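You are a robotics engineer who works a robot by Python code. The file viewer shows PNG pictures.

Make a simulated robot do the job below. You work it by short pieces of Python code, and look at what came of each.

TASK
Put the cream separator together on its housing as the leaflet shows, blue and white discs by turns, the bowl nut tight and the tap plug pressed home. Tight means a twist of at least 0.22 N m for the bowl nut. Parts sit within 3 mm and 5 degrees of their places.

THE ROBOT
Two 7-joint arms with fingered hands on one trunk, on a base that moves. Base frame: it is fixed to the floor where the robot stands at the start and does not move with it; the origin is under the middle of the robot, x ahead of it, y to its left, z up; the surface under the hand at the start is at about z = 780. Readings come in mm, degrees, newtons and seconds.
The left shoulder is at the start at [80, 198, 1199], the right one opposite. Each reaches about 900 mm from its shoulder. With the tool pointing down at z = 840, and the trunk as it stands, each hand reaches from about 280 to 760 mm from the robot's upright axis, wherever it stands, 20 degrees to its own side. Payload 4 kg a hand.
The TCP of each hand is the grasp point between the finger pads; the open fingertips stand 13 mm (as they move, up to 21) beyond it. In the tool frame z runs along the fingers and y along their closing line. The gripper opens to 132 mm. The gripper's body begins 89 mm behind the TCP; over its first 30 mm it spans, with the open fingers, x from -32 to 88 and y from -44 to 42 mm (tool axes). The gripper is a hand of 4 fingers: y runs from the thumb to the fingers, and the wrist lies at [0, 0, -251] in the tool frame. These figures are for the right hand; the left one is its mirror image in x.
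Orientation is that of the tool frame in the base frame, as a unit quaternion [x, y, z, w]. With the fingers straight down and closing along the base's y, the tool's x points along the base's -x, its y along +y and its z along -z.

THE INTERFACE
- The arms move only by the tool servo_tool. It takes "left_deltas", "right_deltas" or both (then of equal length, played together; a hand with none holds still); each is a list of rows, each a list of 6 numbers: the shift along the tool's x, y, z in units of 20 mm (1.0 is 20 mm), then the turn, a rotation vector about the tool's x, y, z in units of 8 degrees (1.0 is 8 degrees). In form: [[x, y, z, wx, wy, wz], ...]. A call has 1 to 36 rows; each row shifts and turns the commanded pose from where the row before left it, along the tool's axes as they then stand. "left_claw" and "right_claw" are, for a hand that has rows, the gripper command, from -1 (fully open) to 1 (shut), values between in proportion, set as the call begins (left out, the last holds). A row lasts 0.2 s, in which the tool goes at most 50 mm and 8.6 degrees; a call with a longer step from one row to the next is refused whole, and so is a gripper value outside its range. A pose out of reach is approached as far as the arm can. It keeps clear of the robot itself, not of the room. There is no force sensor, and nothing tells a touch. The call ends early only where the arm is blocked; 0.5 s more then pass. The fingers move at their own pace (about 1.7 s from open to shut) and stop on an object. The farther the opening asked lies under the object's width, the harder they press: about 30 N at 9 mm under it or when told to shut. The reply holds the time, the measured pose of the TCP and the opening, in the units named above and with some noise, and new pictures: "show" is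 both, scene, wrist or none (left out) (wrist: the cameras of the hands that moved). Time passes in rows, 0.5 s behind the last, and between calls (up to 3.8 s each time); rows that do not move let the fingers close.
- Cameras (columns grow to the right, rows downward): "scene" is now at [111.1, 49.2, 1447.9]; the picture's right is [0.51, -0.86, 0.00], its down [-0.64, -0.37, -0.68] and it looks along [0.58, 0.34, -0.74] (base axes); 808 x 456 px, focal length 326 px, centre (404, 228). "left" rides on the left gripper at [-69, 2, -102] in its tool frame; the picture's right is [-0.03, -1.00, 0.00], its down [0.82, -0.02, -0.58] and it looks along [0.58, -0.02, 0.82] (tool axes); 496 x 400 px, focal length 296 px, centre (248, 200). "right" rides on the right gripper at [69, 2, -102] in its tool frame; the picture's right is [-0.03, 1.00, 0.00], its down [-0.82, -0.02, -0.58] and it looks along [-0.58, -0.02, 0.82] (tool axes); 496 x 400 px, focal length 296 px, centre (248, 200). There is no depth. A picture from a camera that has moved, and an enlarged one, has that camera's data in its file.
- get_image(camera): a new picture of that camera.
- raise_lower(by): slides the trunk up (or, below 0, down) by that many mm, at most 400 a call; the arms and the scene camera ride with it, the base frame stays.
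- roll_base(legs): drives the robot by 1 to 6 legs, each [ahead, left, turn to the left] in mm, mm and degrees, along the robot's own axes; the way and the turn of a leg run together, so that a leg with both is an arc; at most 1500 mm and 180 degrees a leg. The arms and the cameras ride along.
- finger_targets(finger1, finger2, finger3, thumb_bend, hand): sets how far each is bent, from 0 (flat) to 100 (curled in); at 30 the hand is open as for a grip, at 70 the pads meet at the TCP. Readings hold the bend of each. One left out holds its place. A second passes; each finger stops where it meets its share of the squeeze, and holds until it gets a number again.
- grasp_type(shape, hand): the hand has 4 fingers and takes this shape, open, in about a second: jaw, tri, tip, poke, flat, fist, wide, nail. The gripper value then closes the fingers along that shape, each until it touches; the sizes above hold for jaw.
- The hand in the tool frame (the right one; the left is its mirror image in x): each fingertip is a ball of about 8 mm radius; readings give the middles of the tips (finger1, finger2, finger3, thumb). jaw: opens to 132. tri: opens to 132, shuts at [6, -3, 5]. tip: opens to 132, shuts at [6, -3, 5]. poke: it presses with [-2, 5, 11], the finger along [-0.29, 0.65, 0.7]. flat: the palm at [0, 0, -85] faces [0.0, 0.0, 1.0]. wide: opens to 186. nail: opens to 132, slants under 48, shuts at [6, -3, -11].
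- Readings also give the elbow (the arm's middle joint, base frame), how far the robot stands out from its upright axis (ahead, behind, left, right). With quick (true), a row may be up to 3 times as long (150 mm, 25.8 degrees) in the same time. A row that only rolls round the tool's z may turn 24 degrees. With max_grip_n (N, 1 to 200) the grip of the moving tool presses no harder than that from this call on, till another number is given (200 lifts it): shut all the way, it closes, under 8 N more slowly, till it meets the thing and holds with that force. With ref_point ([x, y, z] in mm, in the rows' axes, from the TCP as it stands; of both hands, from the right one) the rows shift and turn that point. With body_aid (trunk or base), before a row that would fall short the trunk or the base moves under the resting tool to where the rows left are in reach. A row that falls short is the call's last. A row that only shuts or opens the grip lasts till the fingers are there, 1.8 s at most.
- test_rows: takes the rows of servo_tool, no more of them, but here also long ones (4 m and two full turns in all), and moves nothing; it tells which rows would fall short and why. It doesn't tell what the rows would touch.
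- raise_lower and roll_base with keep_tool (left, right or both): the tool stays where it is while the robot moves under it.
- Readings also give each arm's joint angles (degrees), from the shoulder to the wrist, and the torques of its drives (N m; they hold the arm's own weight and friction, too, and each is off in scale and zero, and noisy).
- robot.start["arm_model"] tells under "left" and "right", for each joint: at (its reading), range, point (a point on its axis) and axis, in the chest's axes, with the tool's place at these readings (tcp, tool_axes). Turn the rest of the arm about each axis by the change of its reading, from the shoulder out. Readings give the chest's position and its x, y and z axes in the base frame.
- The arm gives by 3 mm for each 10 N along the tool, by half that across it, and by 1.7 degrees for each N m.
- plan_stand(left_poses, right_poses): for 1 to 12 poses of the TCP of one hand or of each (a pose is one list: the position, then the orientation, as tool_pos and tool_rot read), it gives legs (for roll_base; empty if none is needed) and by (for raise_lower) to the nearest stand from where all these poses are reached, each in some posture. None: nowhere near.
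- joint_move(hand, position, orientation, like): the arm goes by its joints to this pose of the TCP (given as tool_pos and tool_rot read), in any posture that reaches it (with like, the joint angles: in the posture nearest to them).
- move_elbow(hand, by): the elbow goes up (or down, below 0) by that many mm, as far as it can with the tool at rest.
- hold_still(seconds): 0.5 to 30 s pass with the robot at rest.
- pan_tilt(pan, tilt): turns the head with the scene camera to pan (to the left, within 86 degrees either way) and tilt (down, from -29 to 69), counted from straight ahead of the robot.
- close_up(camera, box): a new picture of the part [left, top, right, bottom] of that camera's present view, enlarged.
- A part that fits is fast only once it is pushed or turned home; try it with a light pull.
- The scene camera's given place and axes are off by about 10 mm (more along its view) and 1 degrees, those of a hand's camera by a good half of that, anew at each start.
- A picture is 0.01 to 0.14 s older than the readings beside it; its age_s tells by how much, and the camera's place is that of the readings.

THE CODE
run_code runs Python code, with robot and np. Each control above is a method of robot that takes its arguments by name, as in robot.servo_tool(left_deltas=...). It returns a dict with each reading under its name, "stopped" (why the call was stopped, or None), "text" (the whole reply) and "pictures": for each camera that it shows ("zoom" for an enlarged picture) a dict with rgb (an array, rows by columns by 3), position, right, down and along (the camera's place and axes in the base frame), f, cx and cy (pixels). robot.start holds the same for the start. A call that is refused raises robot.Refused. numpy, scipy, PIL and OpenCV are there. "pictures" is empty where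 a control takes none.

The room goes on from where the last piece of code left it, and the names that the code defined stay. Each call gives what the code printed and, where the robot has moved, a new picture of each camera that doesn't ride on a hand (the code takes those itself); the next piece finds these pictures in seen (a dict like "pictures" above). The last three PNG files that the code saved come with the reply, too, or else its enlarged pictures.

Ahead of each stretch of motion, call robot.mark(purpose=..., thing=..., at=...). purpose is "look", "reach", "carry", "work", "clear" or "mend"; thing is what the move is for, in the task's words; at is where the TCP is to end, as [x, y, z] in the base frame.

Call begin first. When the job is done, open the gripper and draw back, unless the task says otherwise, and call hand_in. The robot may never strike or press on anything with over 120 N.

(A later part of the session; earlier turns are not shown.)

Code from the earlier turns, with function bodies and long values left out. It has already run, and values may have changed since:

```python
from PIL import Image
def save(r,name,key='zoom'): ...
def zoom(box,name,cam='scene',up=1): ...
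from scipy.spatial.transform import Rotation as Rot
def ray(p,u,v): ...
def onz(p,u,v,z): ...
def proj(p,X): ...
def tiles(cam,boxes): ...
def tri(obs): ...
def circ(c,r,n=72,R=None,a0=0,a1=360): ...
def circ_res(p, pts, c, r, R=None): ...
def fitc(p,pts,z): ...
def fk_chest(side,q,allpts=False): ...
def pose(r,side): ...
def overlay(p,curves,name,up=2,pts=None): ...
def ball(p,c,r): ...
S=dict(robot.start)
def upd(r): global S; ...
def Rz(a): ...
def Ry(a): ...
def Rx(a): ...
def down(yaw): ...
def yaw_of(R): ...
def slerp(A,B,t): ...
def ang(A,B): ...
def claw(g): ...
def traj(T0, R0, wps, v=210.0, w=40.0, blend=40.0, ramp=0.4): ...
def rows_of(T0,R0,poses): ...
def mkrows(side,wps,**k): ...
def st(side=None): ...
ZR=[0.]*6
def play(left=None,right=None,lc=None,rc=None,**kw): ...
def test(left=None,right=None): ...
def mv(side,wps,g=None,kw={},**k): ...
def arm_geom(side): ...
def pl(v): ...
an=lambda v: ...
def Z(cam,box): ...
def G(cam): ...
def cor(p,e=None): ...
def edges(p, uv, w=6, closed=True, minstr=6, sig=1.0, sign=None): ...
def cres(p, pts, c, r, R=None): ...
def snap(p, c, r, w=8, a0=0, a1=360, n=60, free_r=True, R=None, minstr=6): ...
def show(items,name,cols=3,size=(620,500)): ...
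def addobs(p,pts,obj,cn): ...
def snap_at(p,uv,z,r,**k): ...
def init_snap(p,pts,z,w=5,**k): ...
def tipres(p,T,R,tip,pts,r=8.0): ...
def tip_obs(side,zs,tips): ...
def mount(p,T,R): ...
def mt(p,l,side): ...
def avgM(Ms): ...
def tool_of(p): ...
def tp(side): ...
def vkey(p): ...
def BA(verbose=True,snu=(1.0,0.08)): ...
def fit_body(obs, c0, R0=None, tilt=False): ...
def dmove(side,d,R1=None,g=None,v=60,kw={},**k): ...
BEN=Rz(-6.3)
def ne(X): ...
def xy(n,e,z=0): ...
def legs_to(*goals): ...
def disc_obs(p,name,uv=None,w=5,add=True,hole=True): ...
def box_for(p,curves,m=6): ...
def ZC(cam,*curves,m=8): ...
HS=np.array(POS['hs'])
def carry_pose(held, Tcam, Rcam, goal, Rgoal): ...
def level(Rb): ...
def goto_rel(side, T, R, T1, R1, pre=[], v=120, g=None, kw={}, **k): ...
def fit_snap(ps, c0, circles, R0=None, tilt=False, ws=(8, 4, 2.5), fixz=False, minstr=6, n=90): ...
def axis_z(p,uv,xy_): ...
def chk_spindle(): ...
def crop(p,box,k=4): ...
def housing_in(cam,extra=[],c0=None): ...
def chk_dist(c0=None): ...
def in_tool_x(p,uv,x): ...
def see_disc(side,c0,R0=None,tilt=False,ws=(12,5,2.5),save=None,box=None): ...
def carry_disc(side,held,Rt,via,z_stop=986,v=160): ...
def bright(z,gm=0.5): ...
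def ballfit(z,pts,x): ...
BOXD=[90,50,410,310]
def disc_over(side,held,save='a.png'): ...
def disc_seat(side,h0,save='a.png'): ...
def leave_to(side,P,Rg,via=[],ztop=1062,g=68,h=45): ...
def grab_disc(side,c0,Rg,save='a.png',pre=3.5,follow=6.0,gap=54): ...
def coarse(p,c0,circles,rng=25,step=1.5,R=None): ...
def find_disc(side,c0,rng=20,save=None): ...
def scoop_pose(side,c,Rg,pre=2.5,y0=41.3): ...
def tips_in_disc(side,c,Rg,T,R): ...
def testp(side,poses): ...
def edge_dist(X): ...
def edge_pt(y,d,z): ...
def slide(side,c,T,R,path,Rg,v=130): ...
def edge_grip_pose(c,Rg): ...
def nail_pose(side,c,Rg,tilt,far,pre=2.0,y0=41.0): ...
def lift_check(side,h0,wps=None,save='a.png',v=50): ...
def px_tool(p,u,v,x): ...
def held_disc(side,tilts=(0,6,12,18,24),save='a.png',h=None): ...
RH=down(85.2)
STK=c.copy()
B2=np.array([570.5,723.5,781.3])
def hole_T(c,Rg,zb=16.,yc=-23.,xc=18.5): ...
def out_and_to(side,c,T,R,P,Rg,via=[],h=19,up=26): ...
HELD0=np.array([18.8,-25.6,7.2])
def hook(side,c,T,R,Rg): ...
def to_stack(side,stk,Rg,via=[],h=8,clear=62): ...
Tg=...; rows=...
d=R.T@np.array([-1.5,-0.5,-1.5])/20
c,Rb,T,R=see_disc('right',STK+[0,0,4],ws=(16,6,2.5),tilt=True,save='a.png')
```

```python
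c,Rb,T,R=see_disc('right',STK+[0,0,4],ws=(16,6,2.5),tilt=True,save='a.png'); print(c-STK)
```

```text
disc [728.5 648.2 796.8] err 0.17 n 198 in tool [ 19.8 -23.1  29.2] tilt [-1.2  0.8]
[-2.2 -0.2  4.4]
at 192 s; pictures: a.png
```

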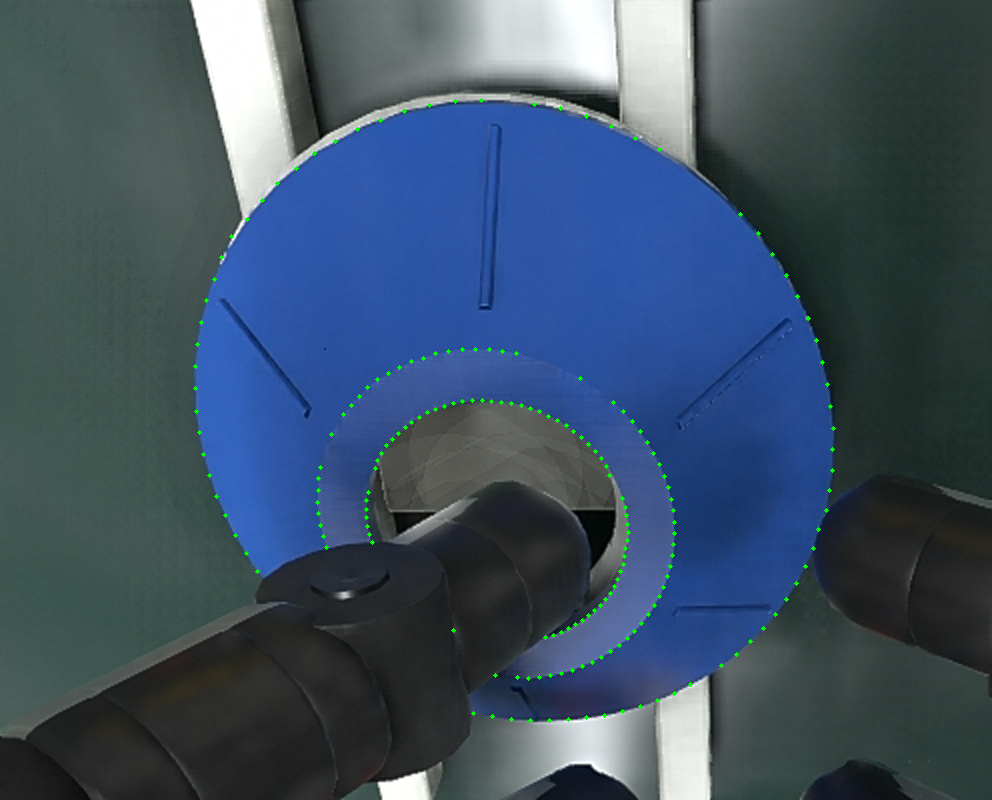

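```python
STK=c.copy(); W2=np.array([569.5,853.6,781.3])
rows,Tg=out_and_to('right',c,T,R,W2,RH,up=14)
tx=robot.test_rows(right_deltas=rows)['text']; print(tx[:500])
if tx.startswith('every'):
    robot.mark(purpose='reach',thing='white disc',at=list(map(float,Tg)))
    r=play(right=rows,rc=claw(23))
    c,Rb,T,R=find_disc('right',W2,rng=12,save='a.png'); print(S['right_fingertips'],S['right_elbow'])
```

```text
every row is in reach
right fingertips at the last pose, as now bent (base frame): [[526.0, 857.0, 813.0], [530.0, 893.0, 814.0], [568.0, 890.0, 814.0], [567.0, 853.0, 813.0]]
disc [569.8 853.1 782.1] err 0.12 n 171 in tool [ 17.8 -24.1  35.9] tilt [0. 0.]
[[17.7, 18.6, 5.1], [-17.9, 19.6, 4.6], [-17.5, -18.8, 5.2], [20.2, -20.2, 4.9]] [242.6, 821.4, 1102.1]
at 195 s; pictures: scene, a.png
```

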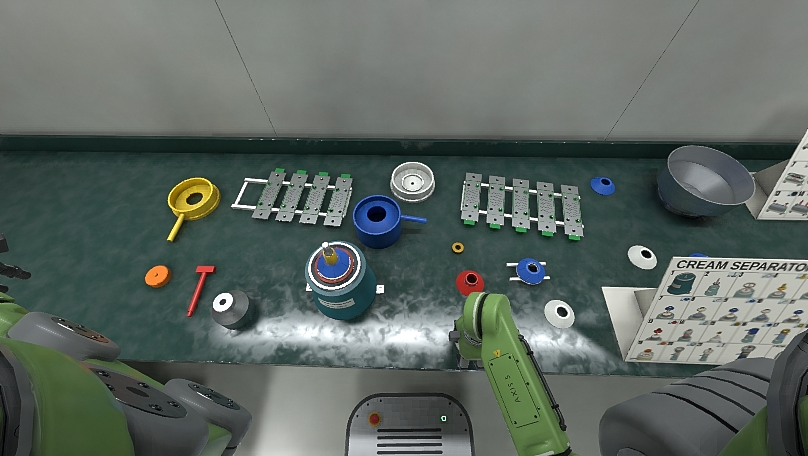

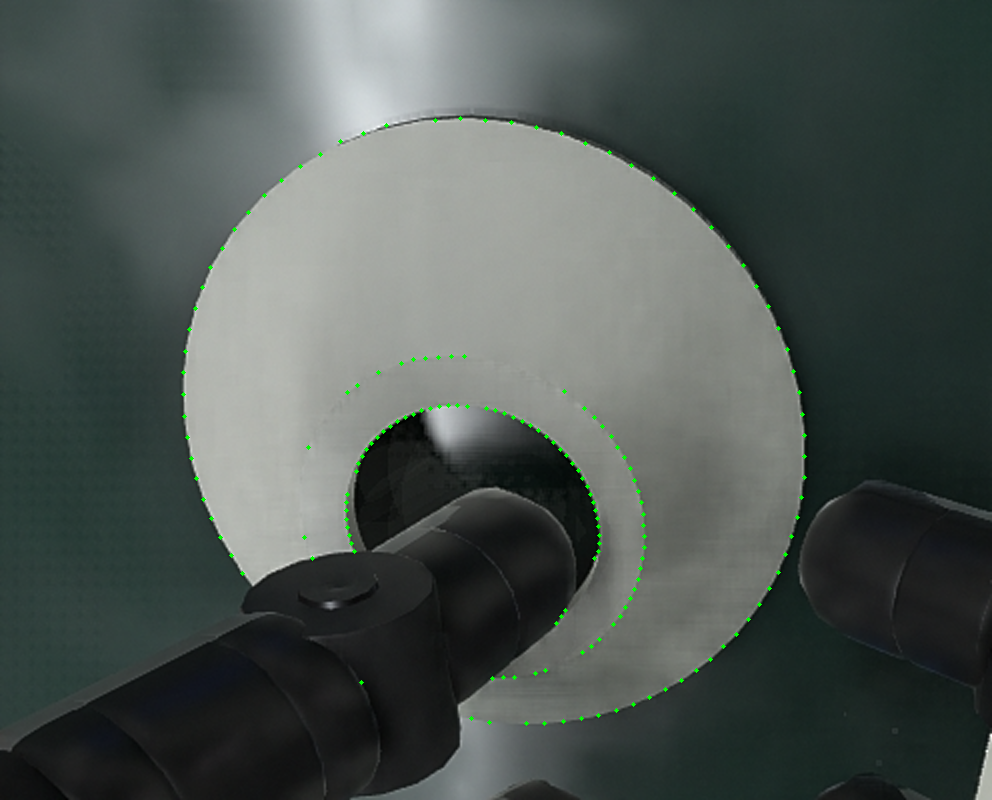

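```python
HELD0=np.array([19.2,-26.,7.0])
def drop_on(side,stk,save='a.png'):
    c,Rb,T,R=held_disc(side,tilts=(12,18,24),save=None); e=c-stk; print('over stack',e)
    if np.hypot(e[0],e[1])>5 or e[2]>32 or np.array(S[side+'_fingertips'])[0,1]<6.5: print('CHECK'); return None
    r=play(**{side:[ZR,ZR],side[0]+'c':claw(24)})
    c,Rb,T,R=see_disc(side,stk+[0,0,4],ws=(16,6,2.5),tilt=True,save=save); print('nest',c-stk)
    return c,Rb,T,R
if hook('right',c,T,R,RH):
    rows,Tg=to_stack('right',STK,RH,h=0.5)
    robot.mark(purpose='carry',thing='white disc',at=list(map(float,Tg)))
    r=play(right=rows); print(S['right_fingertips'])
    o=drop_on('right',STK)
```

```text
disc [570.2 853.9 782. ] err 0.11 n 181 in tool [ 19.3 -23.2  18.6] tilt [0. 0.]
[[18.0, 13.8, 5.0], [-18.0, 6.5, 5.7], [-17.8, -6.2, 6.1], [18.9, -14.4, 6.0]]
[[17.8, 8.1, 4.3], [-18.0, 6.5, 3.4], [-18.0, -5.4, 4.0], [18.6, -9.3, 4.1]]
held [730.1 648.6 820.4] in tool [ 17.4 -26.7   9.7] axis in tool [-0.   0.3 -0.9] tilt 20.4 n 104 0.46
over stack [ 1.5  0.5 23.7]
disc [726.3 649.1 800.6] err 0.51 n 52 in tool [ 17.4 -22.9  29.6] tilt [-0.8  0.1]
nest [-2.2  0.9  3.8]
at 201 s; pictures: scene, a.png
```

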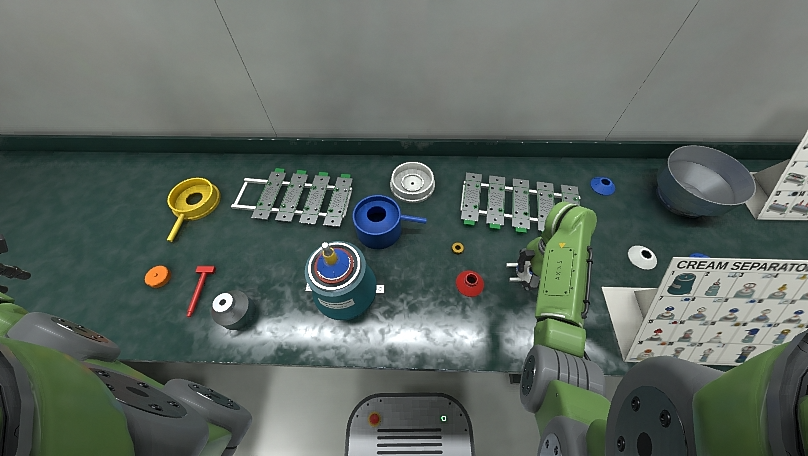

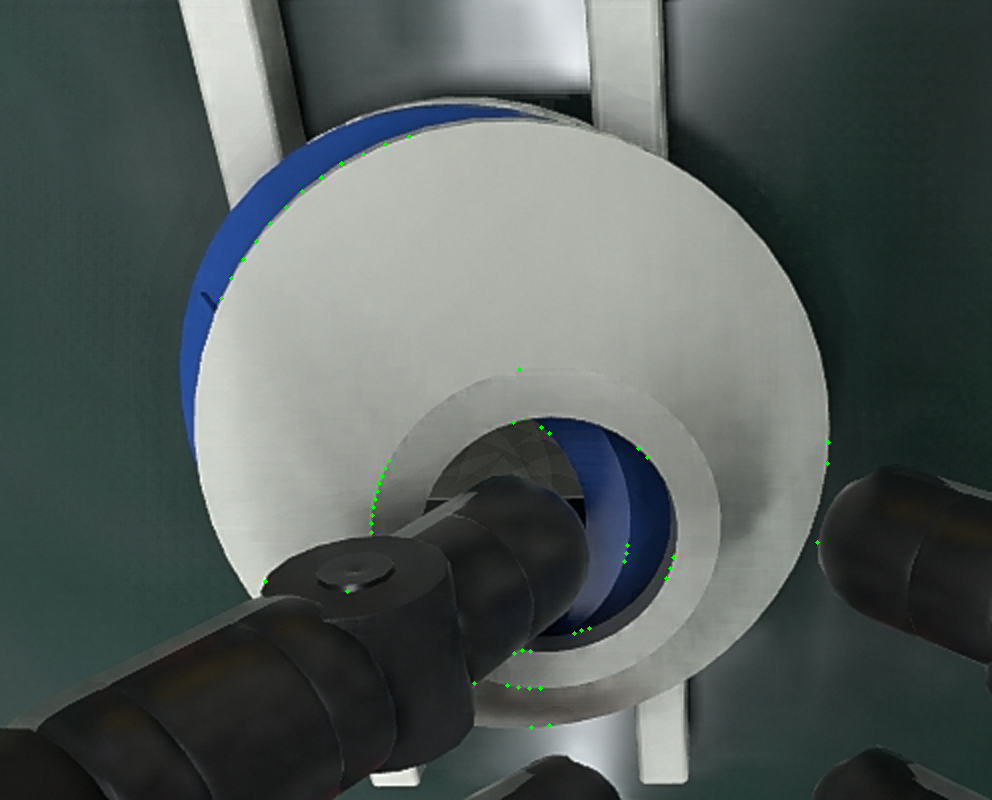

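```python
def fit_free(side,c0,axes,save='a.png',box=None,offs=[(0,0,0)]):
    zd=ZC(side,circ(c0,52),circ(np.array(c0)+[0,0,25],28)) if box is None else Z(side,box); T,R=tool_of(zd); best=None
    for ax in axes:
      for of in offs:
        R0=R@Rx(ax[0])@Ry(ax[1])@Rx(180)
        try: c,Rb,e,g=fit_snap(zd,c0+R@np.array(of,float),[(37.95,0),(13.9,19.05),(18.97,19.05)],R0=R0,ws=(12,6,3,2.5),tilt=True,minstr=4)
        except Exception as ex: continue
        n=sum(len(x[1]) for x in g); sc=n-200*e
        if best is None or sc>best[0]: best=(sc,c,Rb,e,g,n)
    sc,c,Rb,e,g,n=best
    print('disc',c,'in tool',R.T@(c-T),'axis in tool',(R.T@Rb[:,2]*100).round(),'tilt',np.degrees(np.arccos(abs(Rb[2,2]))).round(1),'n',n,round(e,2))
    if save: show([(zd,[x[1] for x in g],[])],save,size=(992,800))
    return c,Rb,T,R
c,Rb,T,R=fit_free('right',STK+[0,0,7],[(0,0),(8,0),(16,0)],offs=[(0,0,0),(0,2,-2),(0,4,-4)])
zs_=ZC('scene',circ(STK,70)); Image.fromarray(zs_['rgb']).save('b.png')
```

```text
disc [724.7 648.4 802. ] in tool [ 18.2 -21.3  28.2] axis in tool [ -3.  24. -97.] tilt 14.0 n 214 0.11
at 201 s; pictures: a.png, b.png
```

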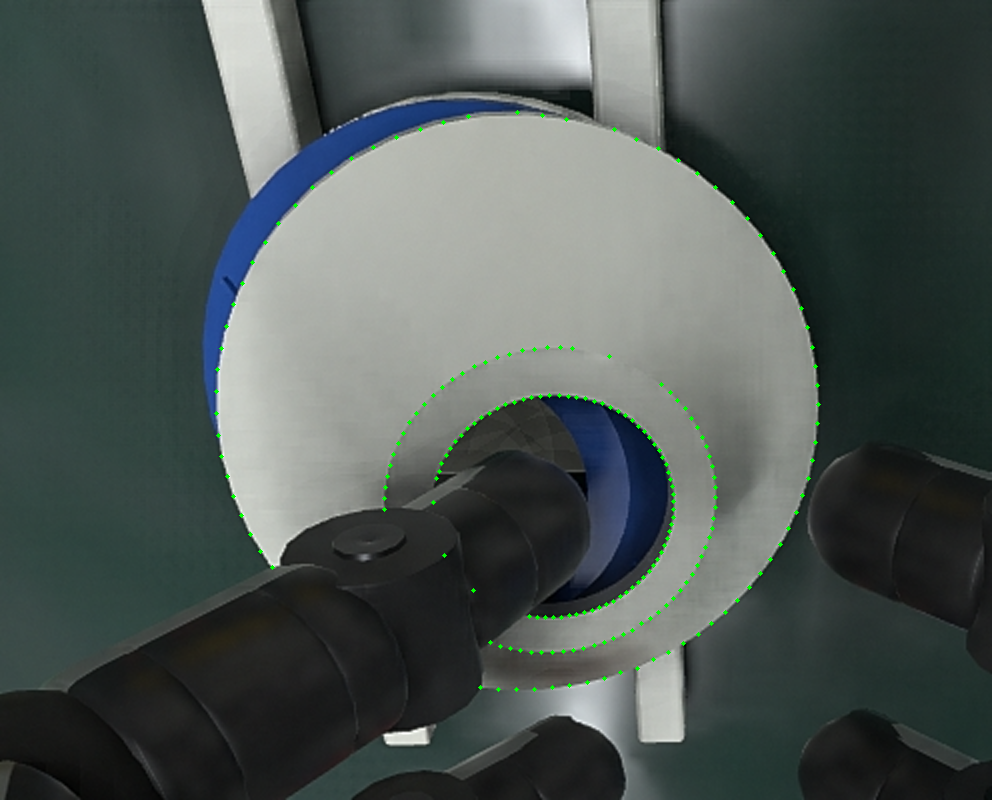

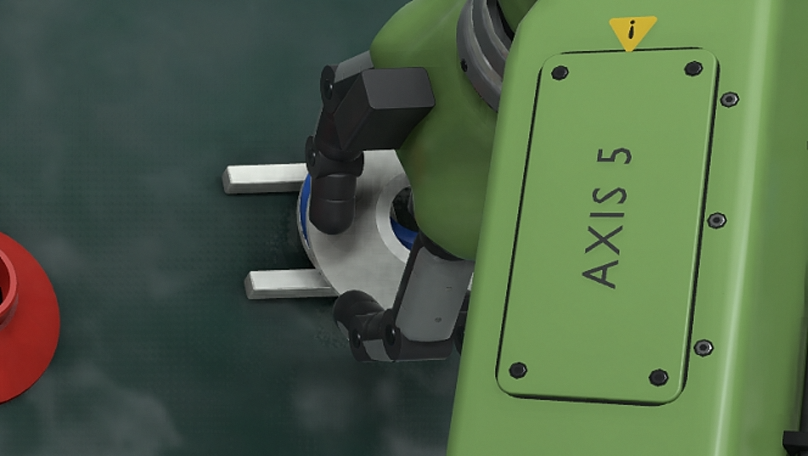

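```python
robot.mark(purpose='work',thing='white disc',at=list(map(float,T+R@[0,-4.3,9.5])))
r=dmove('right',R@[0,-4.3,9.5],v=22)
c,Rb,T,R=fit_free('right',STK+[0,0,4],[(0,0),(6,0),(12,0)],offs=[(0,0,0),(0,2,-1)]); print(c-STK,S['right_fingertips'])
```

```text
disc [727.5 647.4 802.1] in tool [ 18.8 -20.2  18.7] axis in tool [  -2.   10. -100.] tilt 5.7 n 193 0.11
[-1.  -0.8  5.4] [[18.3, 20.0, 6.6], [-18.8, 19.7, 4.7], [-17.8, -19.7, 5.5], [18.7, -19.6, 5.2]]
at 203 s; pictures: scene, a.png
```

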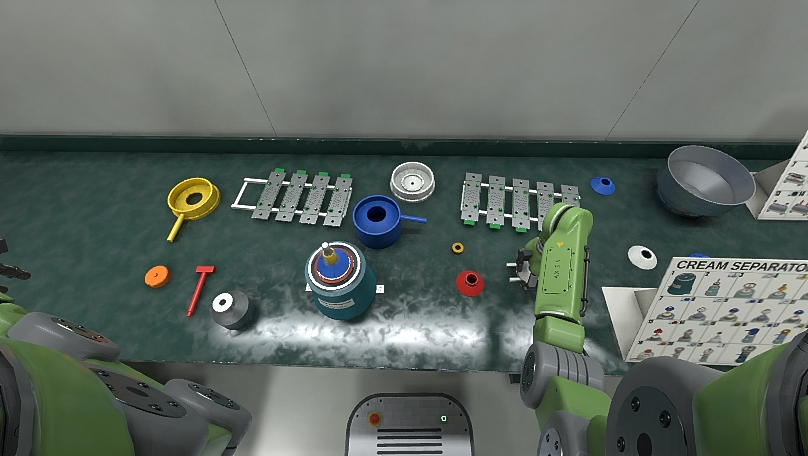

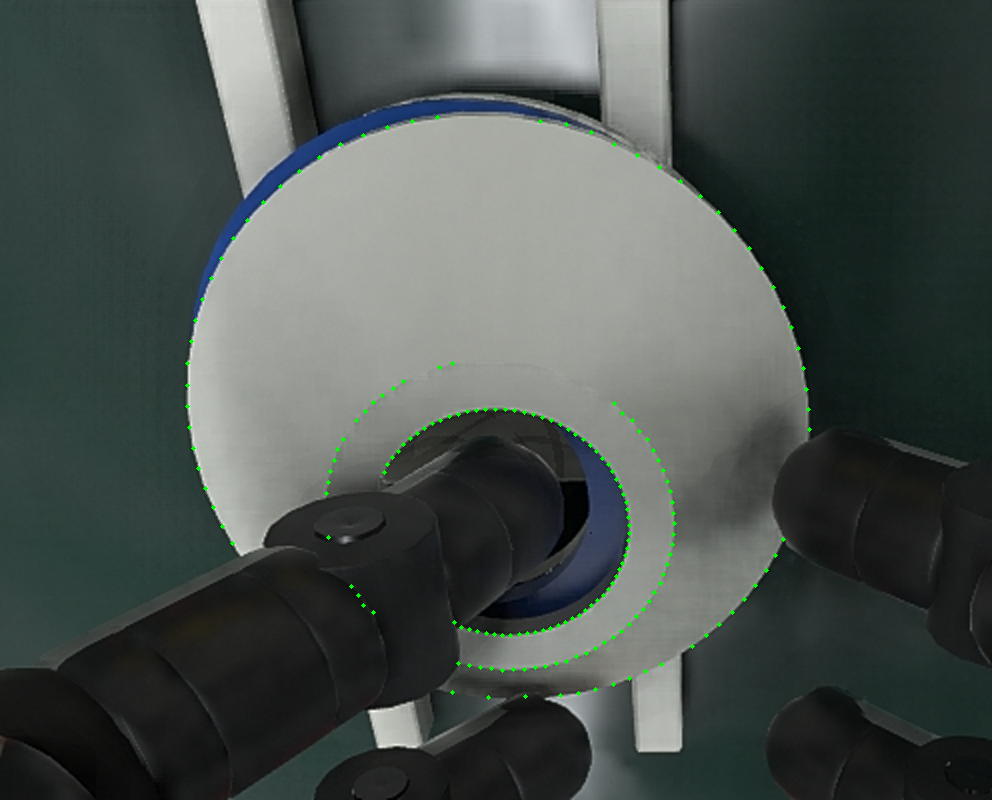

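```python
r=dmove('right',R@[0,-3.3,0.3],v=15)
c,Rb,T,R=fit_free('right',STK+[0,0,4.5],[(0,0),(5,0)],offs=[(0,0,0),(0,1,-1)]); print(c-STK,S['right_fingertips'])
```

```text
disc [730.3 649.2 802.2] in tool [ 19.7 -19.5  18.3] axis in tool [  -2.    6. -100.] tilt 3.9 n 194 0.1
[1.8 1.1 5.4] [[18.3, 20.0, 6.6], [-18.8, 19.7, 4.7], [-17.8, -19.7, 5.5], [18.7, -19.6, 5.2]]
at 204 s; pictures: scene, a.png
```

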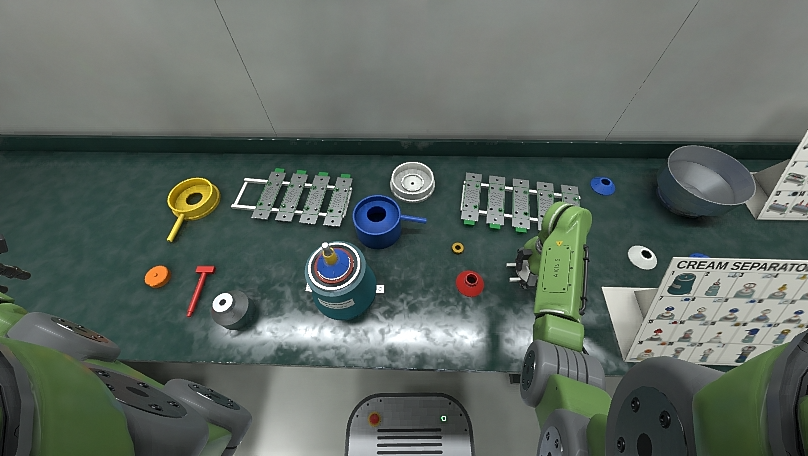

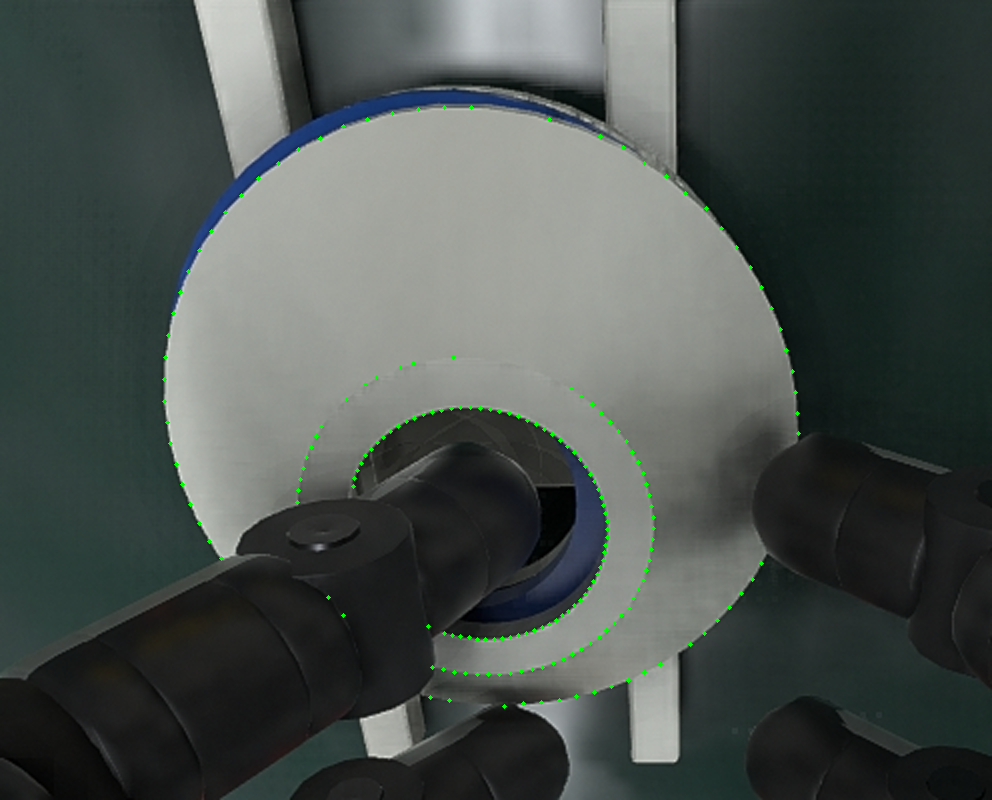

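```python
za=ZC('scene',circ([*HS,1030],22),circ([*HS,955],30)); 
zb=ZC('right',circ(c+[0,0,19],22))
show([(za,[],[]),(dict(zb,rgb=(255*(zb['rgb']/255.)**0.6).astype(np.uint8)),[],[circ(c+Rb@[0,0,19.05],13.9),circ(c+[0,0,19.05-4.5],13.9)])],'a.png',size=(808,640))
print(np.degrees(Rb[:2,2]))
```

```text
[-3.6  1.5]
at 204 s; pictures: a.png
```

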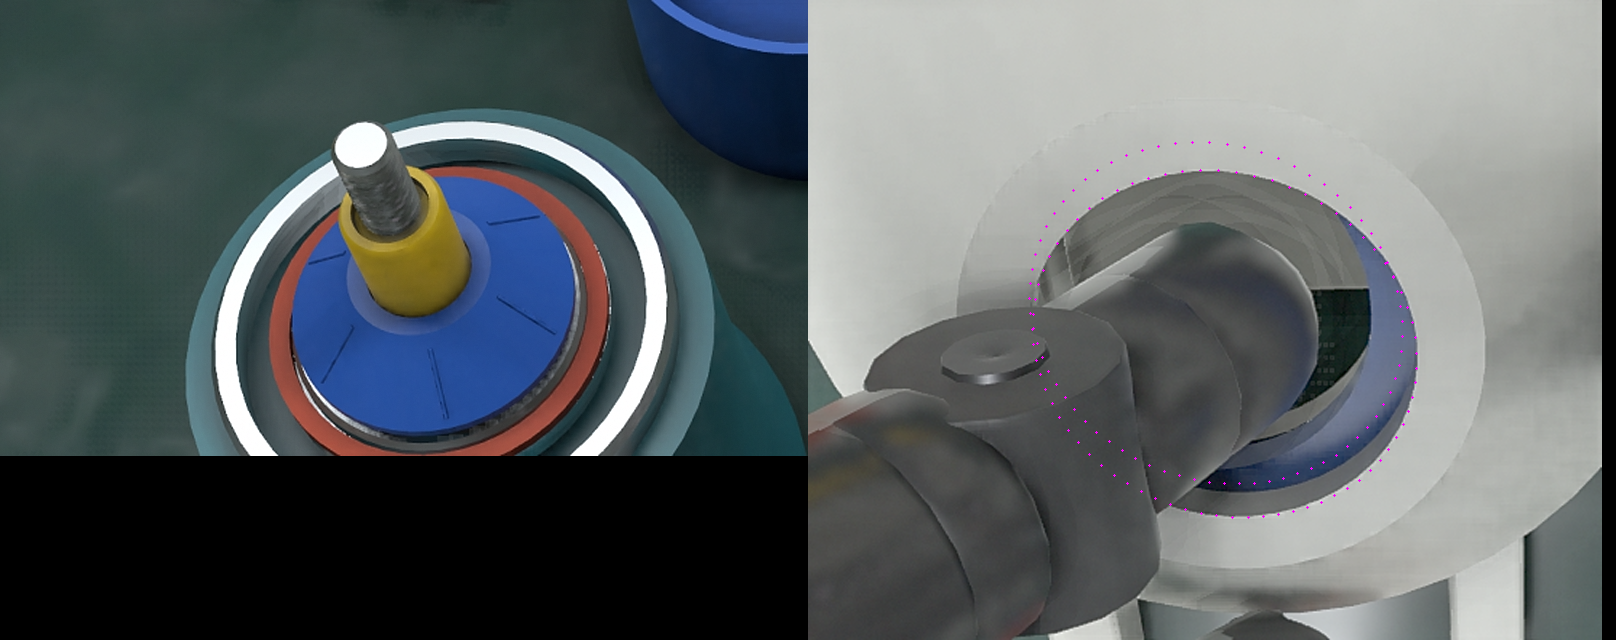

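```python
TOP=c.copy(); BOT=np.array([730.9,648.8,792.4])
robot.mark(purpose='reach',thing='stack of three discs',at=[730.9,648.8,796])
r=dmove('right',[0,0,21],v=60)
Ts,Rs=pose(S,'right'); T=T+[0,0,21]
r=goto_rel('right',T,R,np.r_[BOT[:2],812],RH,pre=[(np.r_[BOT[:2]+[-3,3],T[2]+1],RH,38)],v=50,g=84,blend=8)
c,Rb,T,R=fit_free('right',TOP,[(0,0),(4,0)]); print(S['right_fingertips'])
pg=G('right'); Image.fromarray(pg['rgb']).resize((992,800)).save('b.png')
```

```text
disc [730.9 647.3 800.1] in tool [-0.1 -2.5 10.8] axis in tool [  -0.    0. -100.] tilt 0.1 n 242 0.1
[[18.3, 50.7, 4.6], [-17.9, 50.5, 5.4], [-17.7, -50.2, 4.7], [18.4, -49.8, 5.7]]
at 207 s; pictures: scene, a.png, b.png
```

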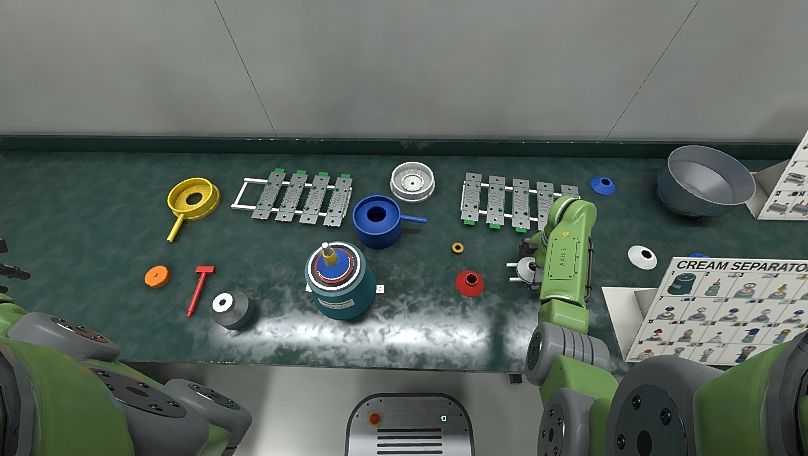

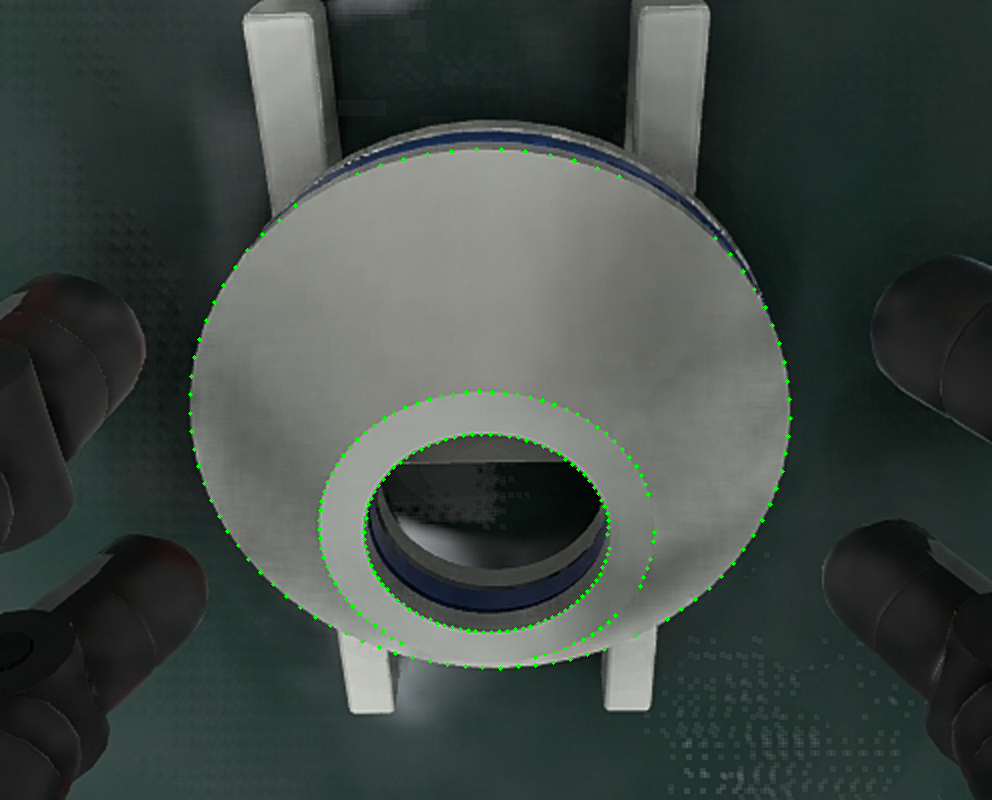

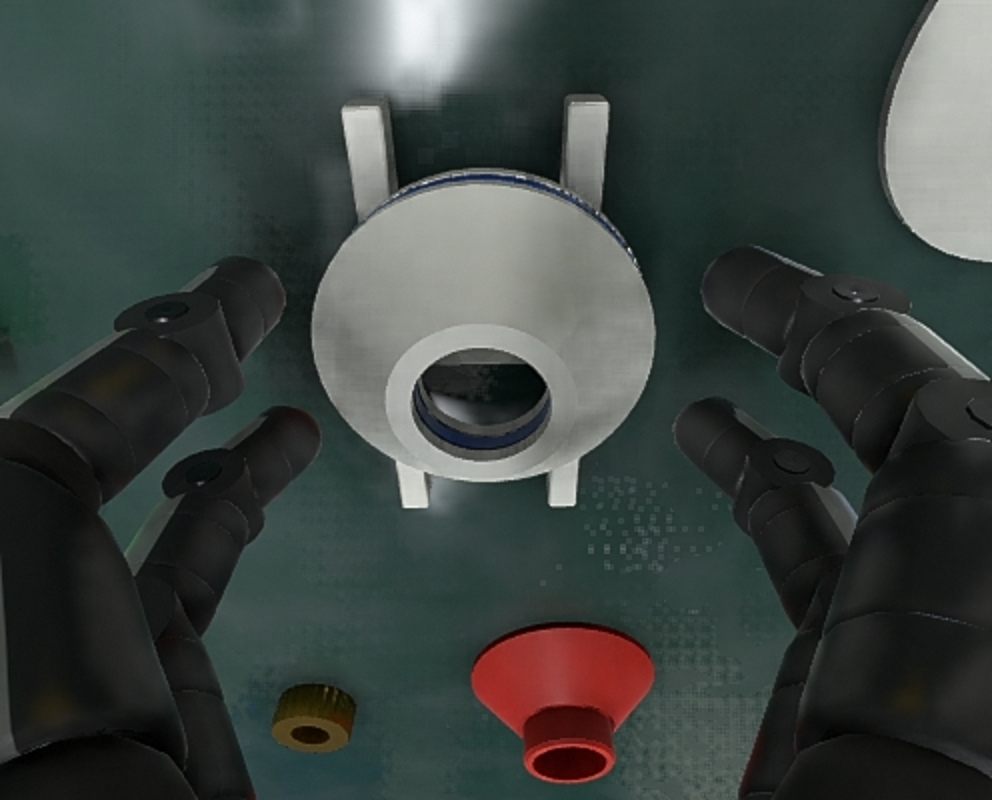

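```python
r=goto_rel('right',T,R,c+[0,0,-8-1.8+5.1],RH,v=40)
r=play(right=[ZR],rc=1,max_grip_n=12); print(S['right_fingertips'],S['right_finger_gap'])
c,Rb,T,R=see_disc('right',c,ws=(6,4,2.5),box=BOXD,tilt=True); h0=(R.T@(c-T),R.T@Rb)
robot.mark(purpose='carry',thing='stack of three discs',at=[747.5,1163.7,950])
held,Rt,ok=lift_check('right',h0,wps=[[0,0,14],[0,4,40]],v=70)
```

```text
[[17.6, 37.8, 5.2], [-17.7, 38.0, 5.2], [-18.2, -38.2, 4.8], [19.5, -38.7, 5.3]] 60.2
disc [733.  648.1 800.8] err 0.10 n 240 in tool [-0.3 -0.3 -6.6] tilt [ 0.7 -0.2]
disc [732.3 651.1 842.3] err 0.10 n 219 in tool [-0.5 -0.4 -6.4] tilt [0.5 0.3]
[[17.6, 37.8, 5.2], [-17.7, 38.0, 5.2], [-18.2, -38.2, 4.8], [18.9, -37.9, 4.8]] 60.3
slip [-0.2 -0.   0.2] ok True
[[ 18.4  37.9  11.9]
 [-16.9  38.4  11.8]
 [-18.  -37.8  10.9]
 [ 19.1 -37.8  10.9]]
at 211 s; pictures: scene, a.png
```

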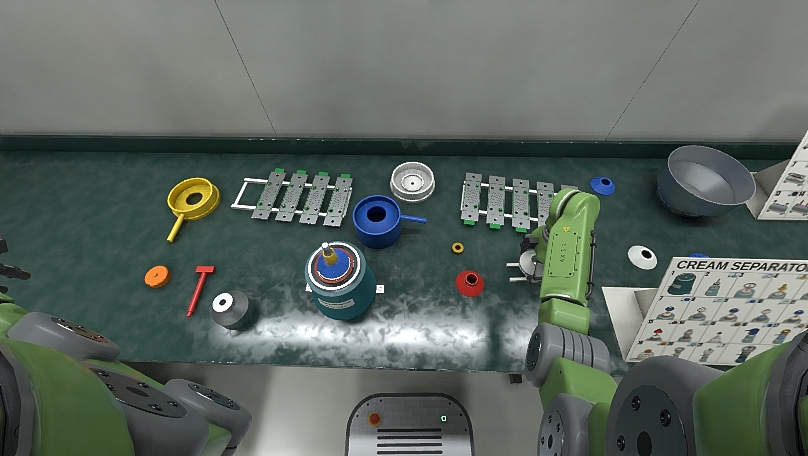

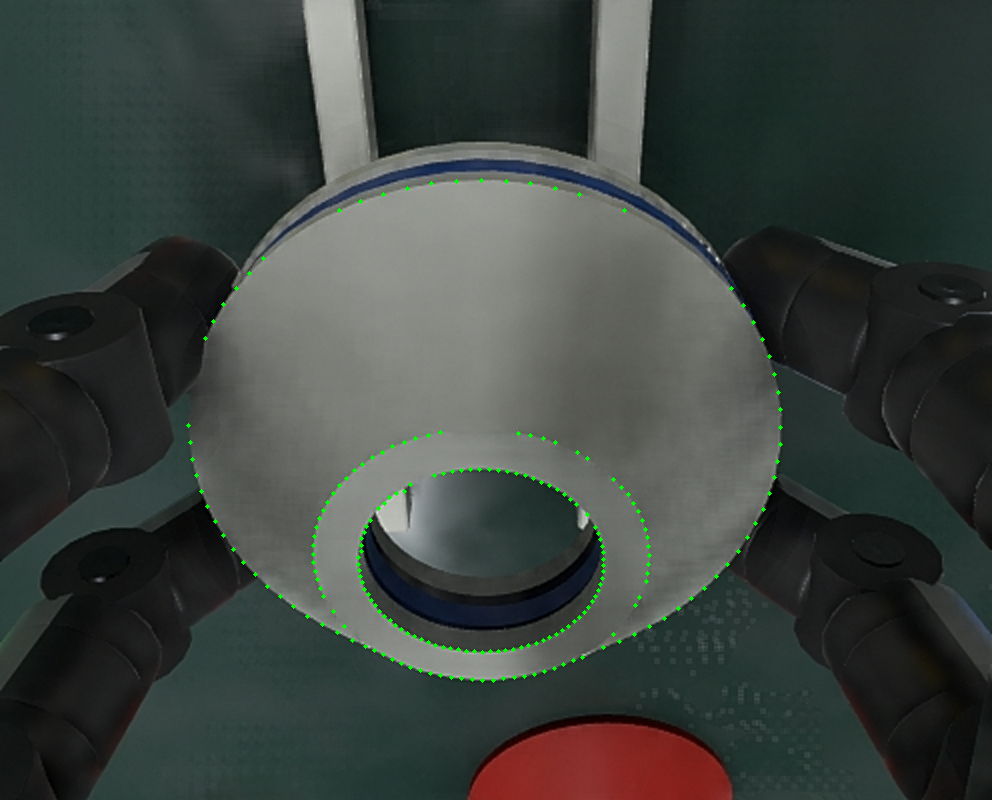

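```python
Ts,Rs=pose(S,'right'); Rt=level(Rb)@Rs if False else RH
Tg=np.array([*HS,992.])-Rt@np.r_[held[0][:2],0]
wps=[(np.array([735,720,940.]),Rt,200),(np.array([744,1040,1072.]),Rt,230),(np.r_[Tg[:2],1072],Rt,160),(Tg,Rt,90)]
rows=mkrows('right',wps,blend=24,ramp=0.5); tx=robot.test_rows(right_deltas=rows)['text']; print(len(rows),tx[:200])
if tx.startswith('every'):
    r=play(right=rows)
    c,Rb,T,R,ch=disc_over('right',held); print(S['right_tool_pos'],T)
    pg=G('right'); Image.fromarray(pg['rgb']).resize((992,800)).save('b.png')
```

```text
22 every row is in reach
right fingertips at the last pose, as now bent (base frame): [[708.0, 1149.0, 990.0], [710.0, 1185.0, 990.0], [785.0, 1178.0, 990.0], [782.0, 1142.0, 990.0]]
disc [ 746.7 1163.3  999. ] err 0.12 n 196 in tool [-0.5 -0.9 -5.8] tilt [-0.1 -0.3]
housing [ 748.4 1163.5  931.4] 0.13 need [  1.7   0.2 -67.5]
[746.4, 1163.5, 993.2] [ 745.8 1163.   993.2]
at 217 s; pictures: scene, a.png, b.png
```

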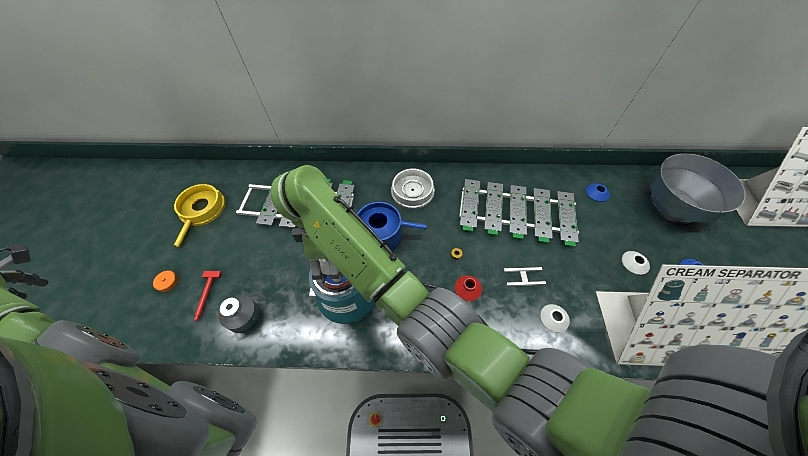

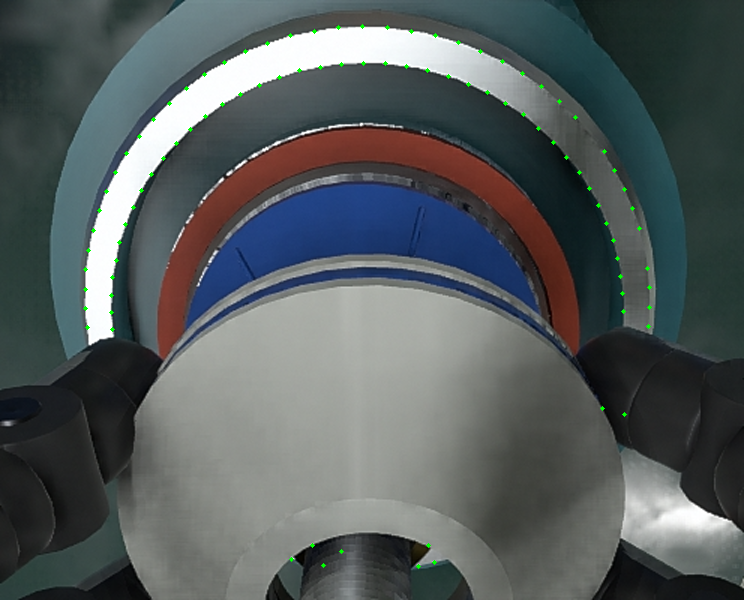

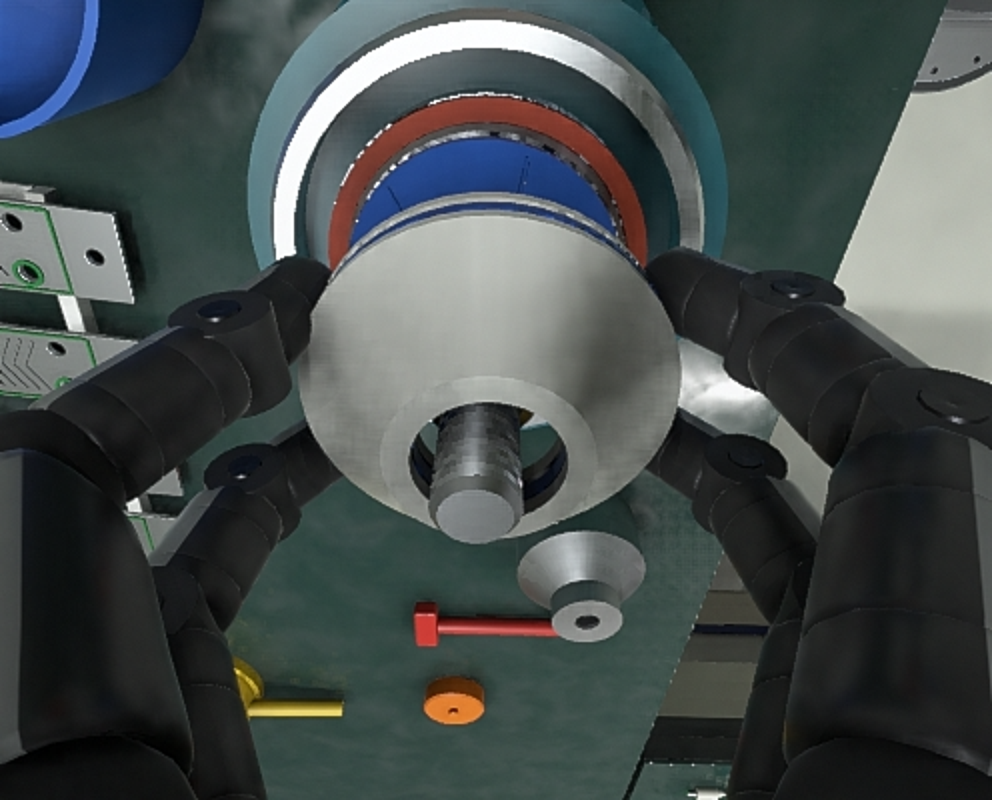

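```python
def spindle_top(side,ch,save=None):
    zt=ZC(side,circ([ch[0],ch[1],ch[2]+98.3],12))
    ct,_,e,g=fit_snap(zt,np.array([ch[0],ch[1],ch[2]+98.3]),[(6.3,0)],ws=(30,12,4),fixz=True,minstr=4)
    if save: show([(zt,[x[1] for x in g],[])],save)
    print('spindle top',ct,round(e,2),sum(len(x[1]) for x in g)); return ct
ct=spindle_top('right',ch,'b.png')
need=((ct+ch)/2-c)[:2]; print(need)
if np.linalg.norm(need)<3.2 and np.linalg.norm((ct-ch)[:2])<1.6:
    r=goto_rel('right',T,R,np.r_[T[:2]+need,954.],R,pre=[(np.r_[T[:2]+need,T[2]-5],R,25)],v=40,blend=2)
    c,Rb,T,R,ch=disc_over('right',held); print(S['right_tool_pos'],S['right_fingertips'])
```

```text
spindle top [ 748.5 1163.4 1029.7] 0.96 48
[1.8 0.1]
disc [ 749.1 1163.8  961.8] err 0.22 n 168 in tool [-0.4 -1.  -5.9] tilt [-0.1 -0.2]
housing [ 749.2 1164.4  932.9] 0.13 need [  0.1   0.6 -28.9]
[747.0, 1162.7, 955.9] [[17.6, 36.2, 5.3], [-19.0, 36.5, 4.6], [-18.2, -38.2, 4.8], [18.9, -37.9, 4.8]]
at 219 s; pictures: scene, b.png, a.png
```

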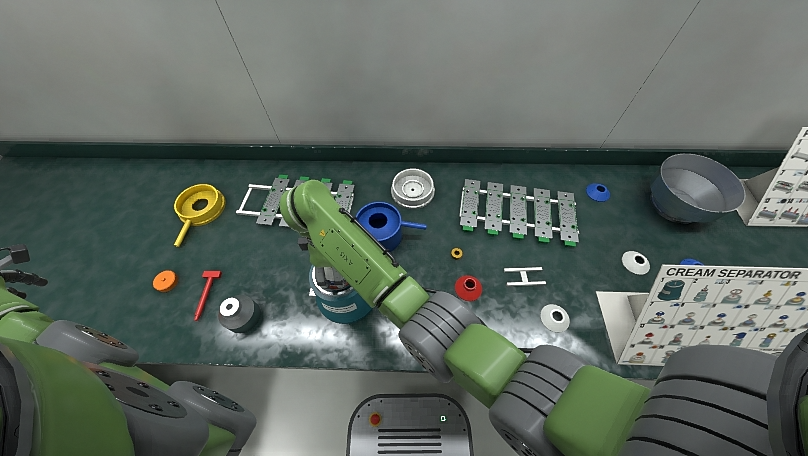

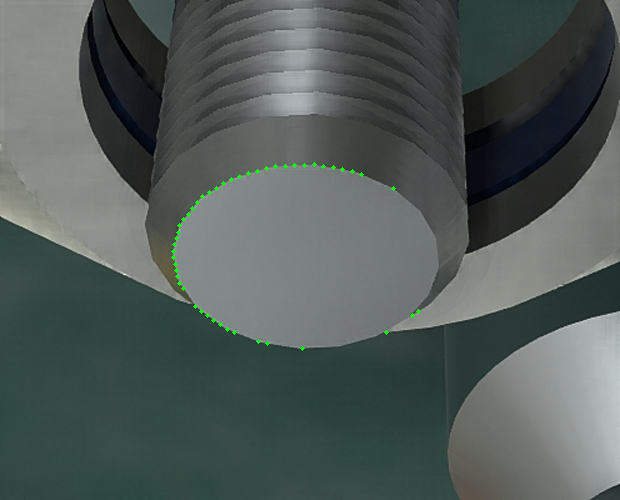

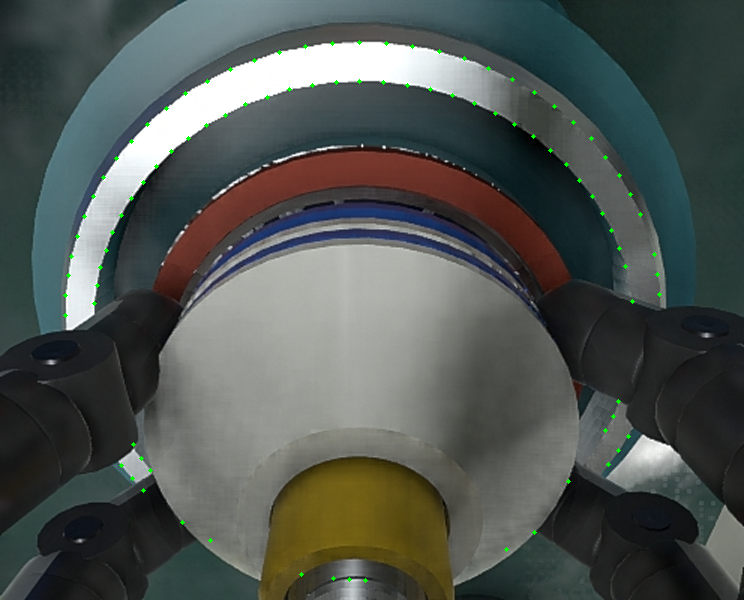

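```python
r=play(right=[[0,0,0.15,0,0,0],ZR,ZR],rc=claw(80))
r=robot.get_image(camera='right')
print(disc_seat('right',(20,22,24,27)))
```

```text
seat [ 0.2 -0.4 23.5] tilt [-0.  -0.1] n 174 0.17
[ 0.2 -0.4 23.5]
at 221 s; pictures: scene, a.png
```

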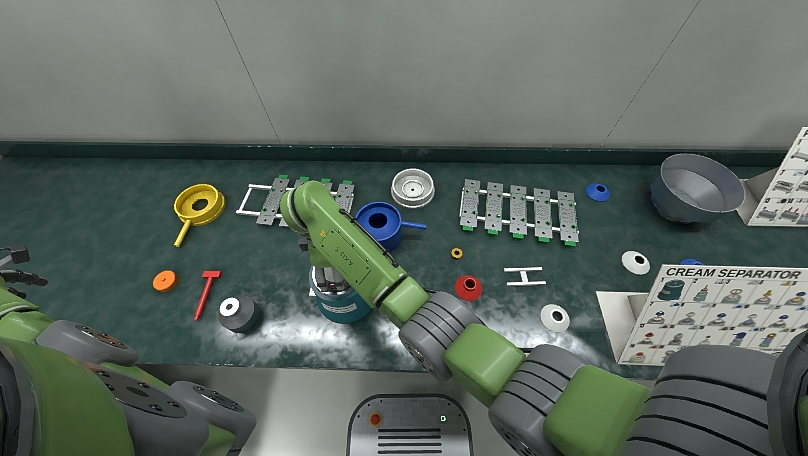

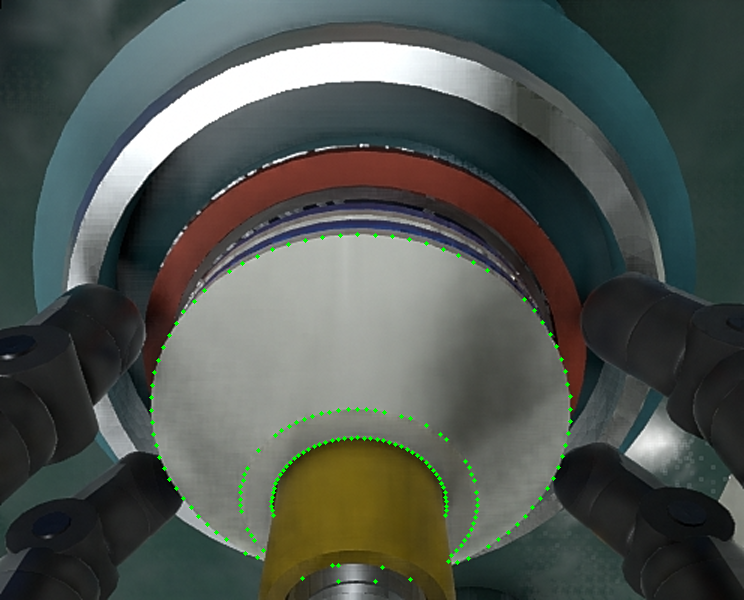

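```python
print(BEN)
for nm,p_ in dict(b3=(1001,310),w4=(735,312),b4=(691.4,157.6),w3=(606.4,606.4),H=(732,652),tank=(923.4,83.6),leaf1=(611,470),leaf2=(564,62),hs=HS).items(): print(nm,np.round(ne(p_)))
B3=np.array([1001,310,781.3]); q=Rot.from_matrix(down(90)).as_quat()
print(robot.plan_stand(right_poses=[[*map(float,hole_T(B3,down(90))),*map(float,q)]])['text'])
```

```text
[[ 1.   0.1  0. ]
 [-0.1  1.  -0. ]
 [-0.   0.   1. ]]
b3 [961. 418.]
w4 [696. 391.]
b4 [670. 233.]
w3 [536. 669.]
H [656. 728.]
tank [909. 184.]
leaf1 [556. 534.]
leaf2 [554. 124.]
hs [ 615. 1239.]
legs: [[225.0, -150.0, 0.0], [0.0, 0.0, 15.0]]
by: -300.0
at 221 s; pictures: scene
```

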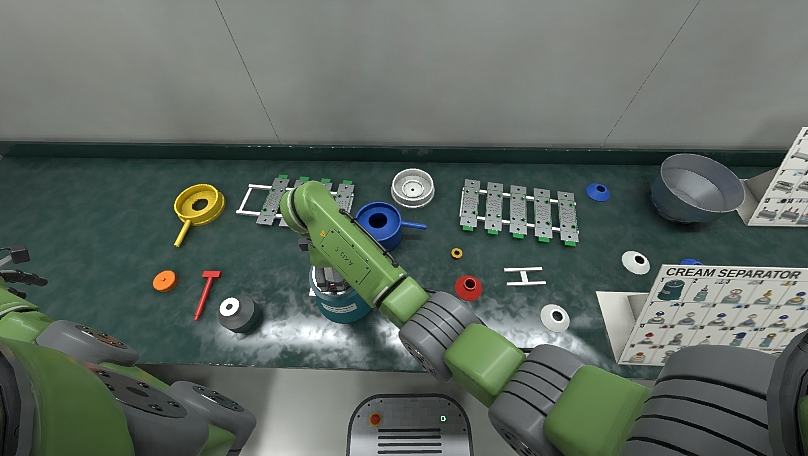

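```python
Ts,Rs=pose(S,'right'); P=xy(687,754,1085); Rg=down(70)
robot.mark(purpose='clear',thing='stack of three discs',at=list(map(float,P)))
wps=[(np.r_[Ts[:2],1080],Rs,170),(P,Rg,230)]
rows=mkrows('right',wps,blend=22); tx=robot.test_rows(right_deltas=rows)['text']; print(len(rows),tx[:100])
r=play(right=rows[:4]); r=play(right=rows[4:],rc=claw(23)) if False else play(right=rows[4:],rc=claw(23))
robot.mark(purpose='reach',thing='blue disc',at=[977,328,800])
r=upd(robot.roll_base(legs=legs_to((262,900,20)))); print(r['stopped'],ne(S['robot x, y, heading']),S['robot x, y, heading'],S['right_tool_pos'],S['left_tool_pos'])
```

```text
17 every row is in reach
right fingertips at the last pose, as now bent (base frame): [[715.0, 674.0, 1
None [289.8 918.8] [388.9, 881.4, 14.1] [965.1, 699.7, 1087.5] [517.1, 1584.7, 1104.4]
at 227 s; pictures: scene
```

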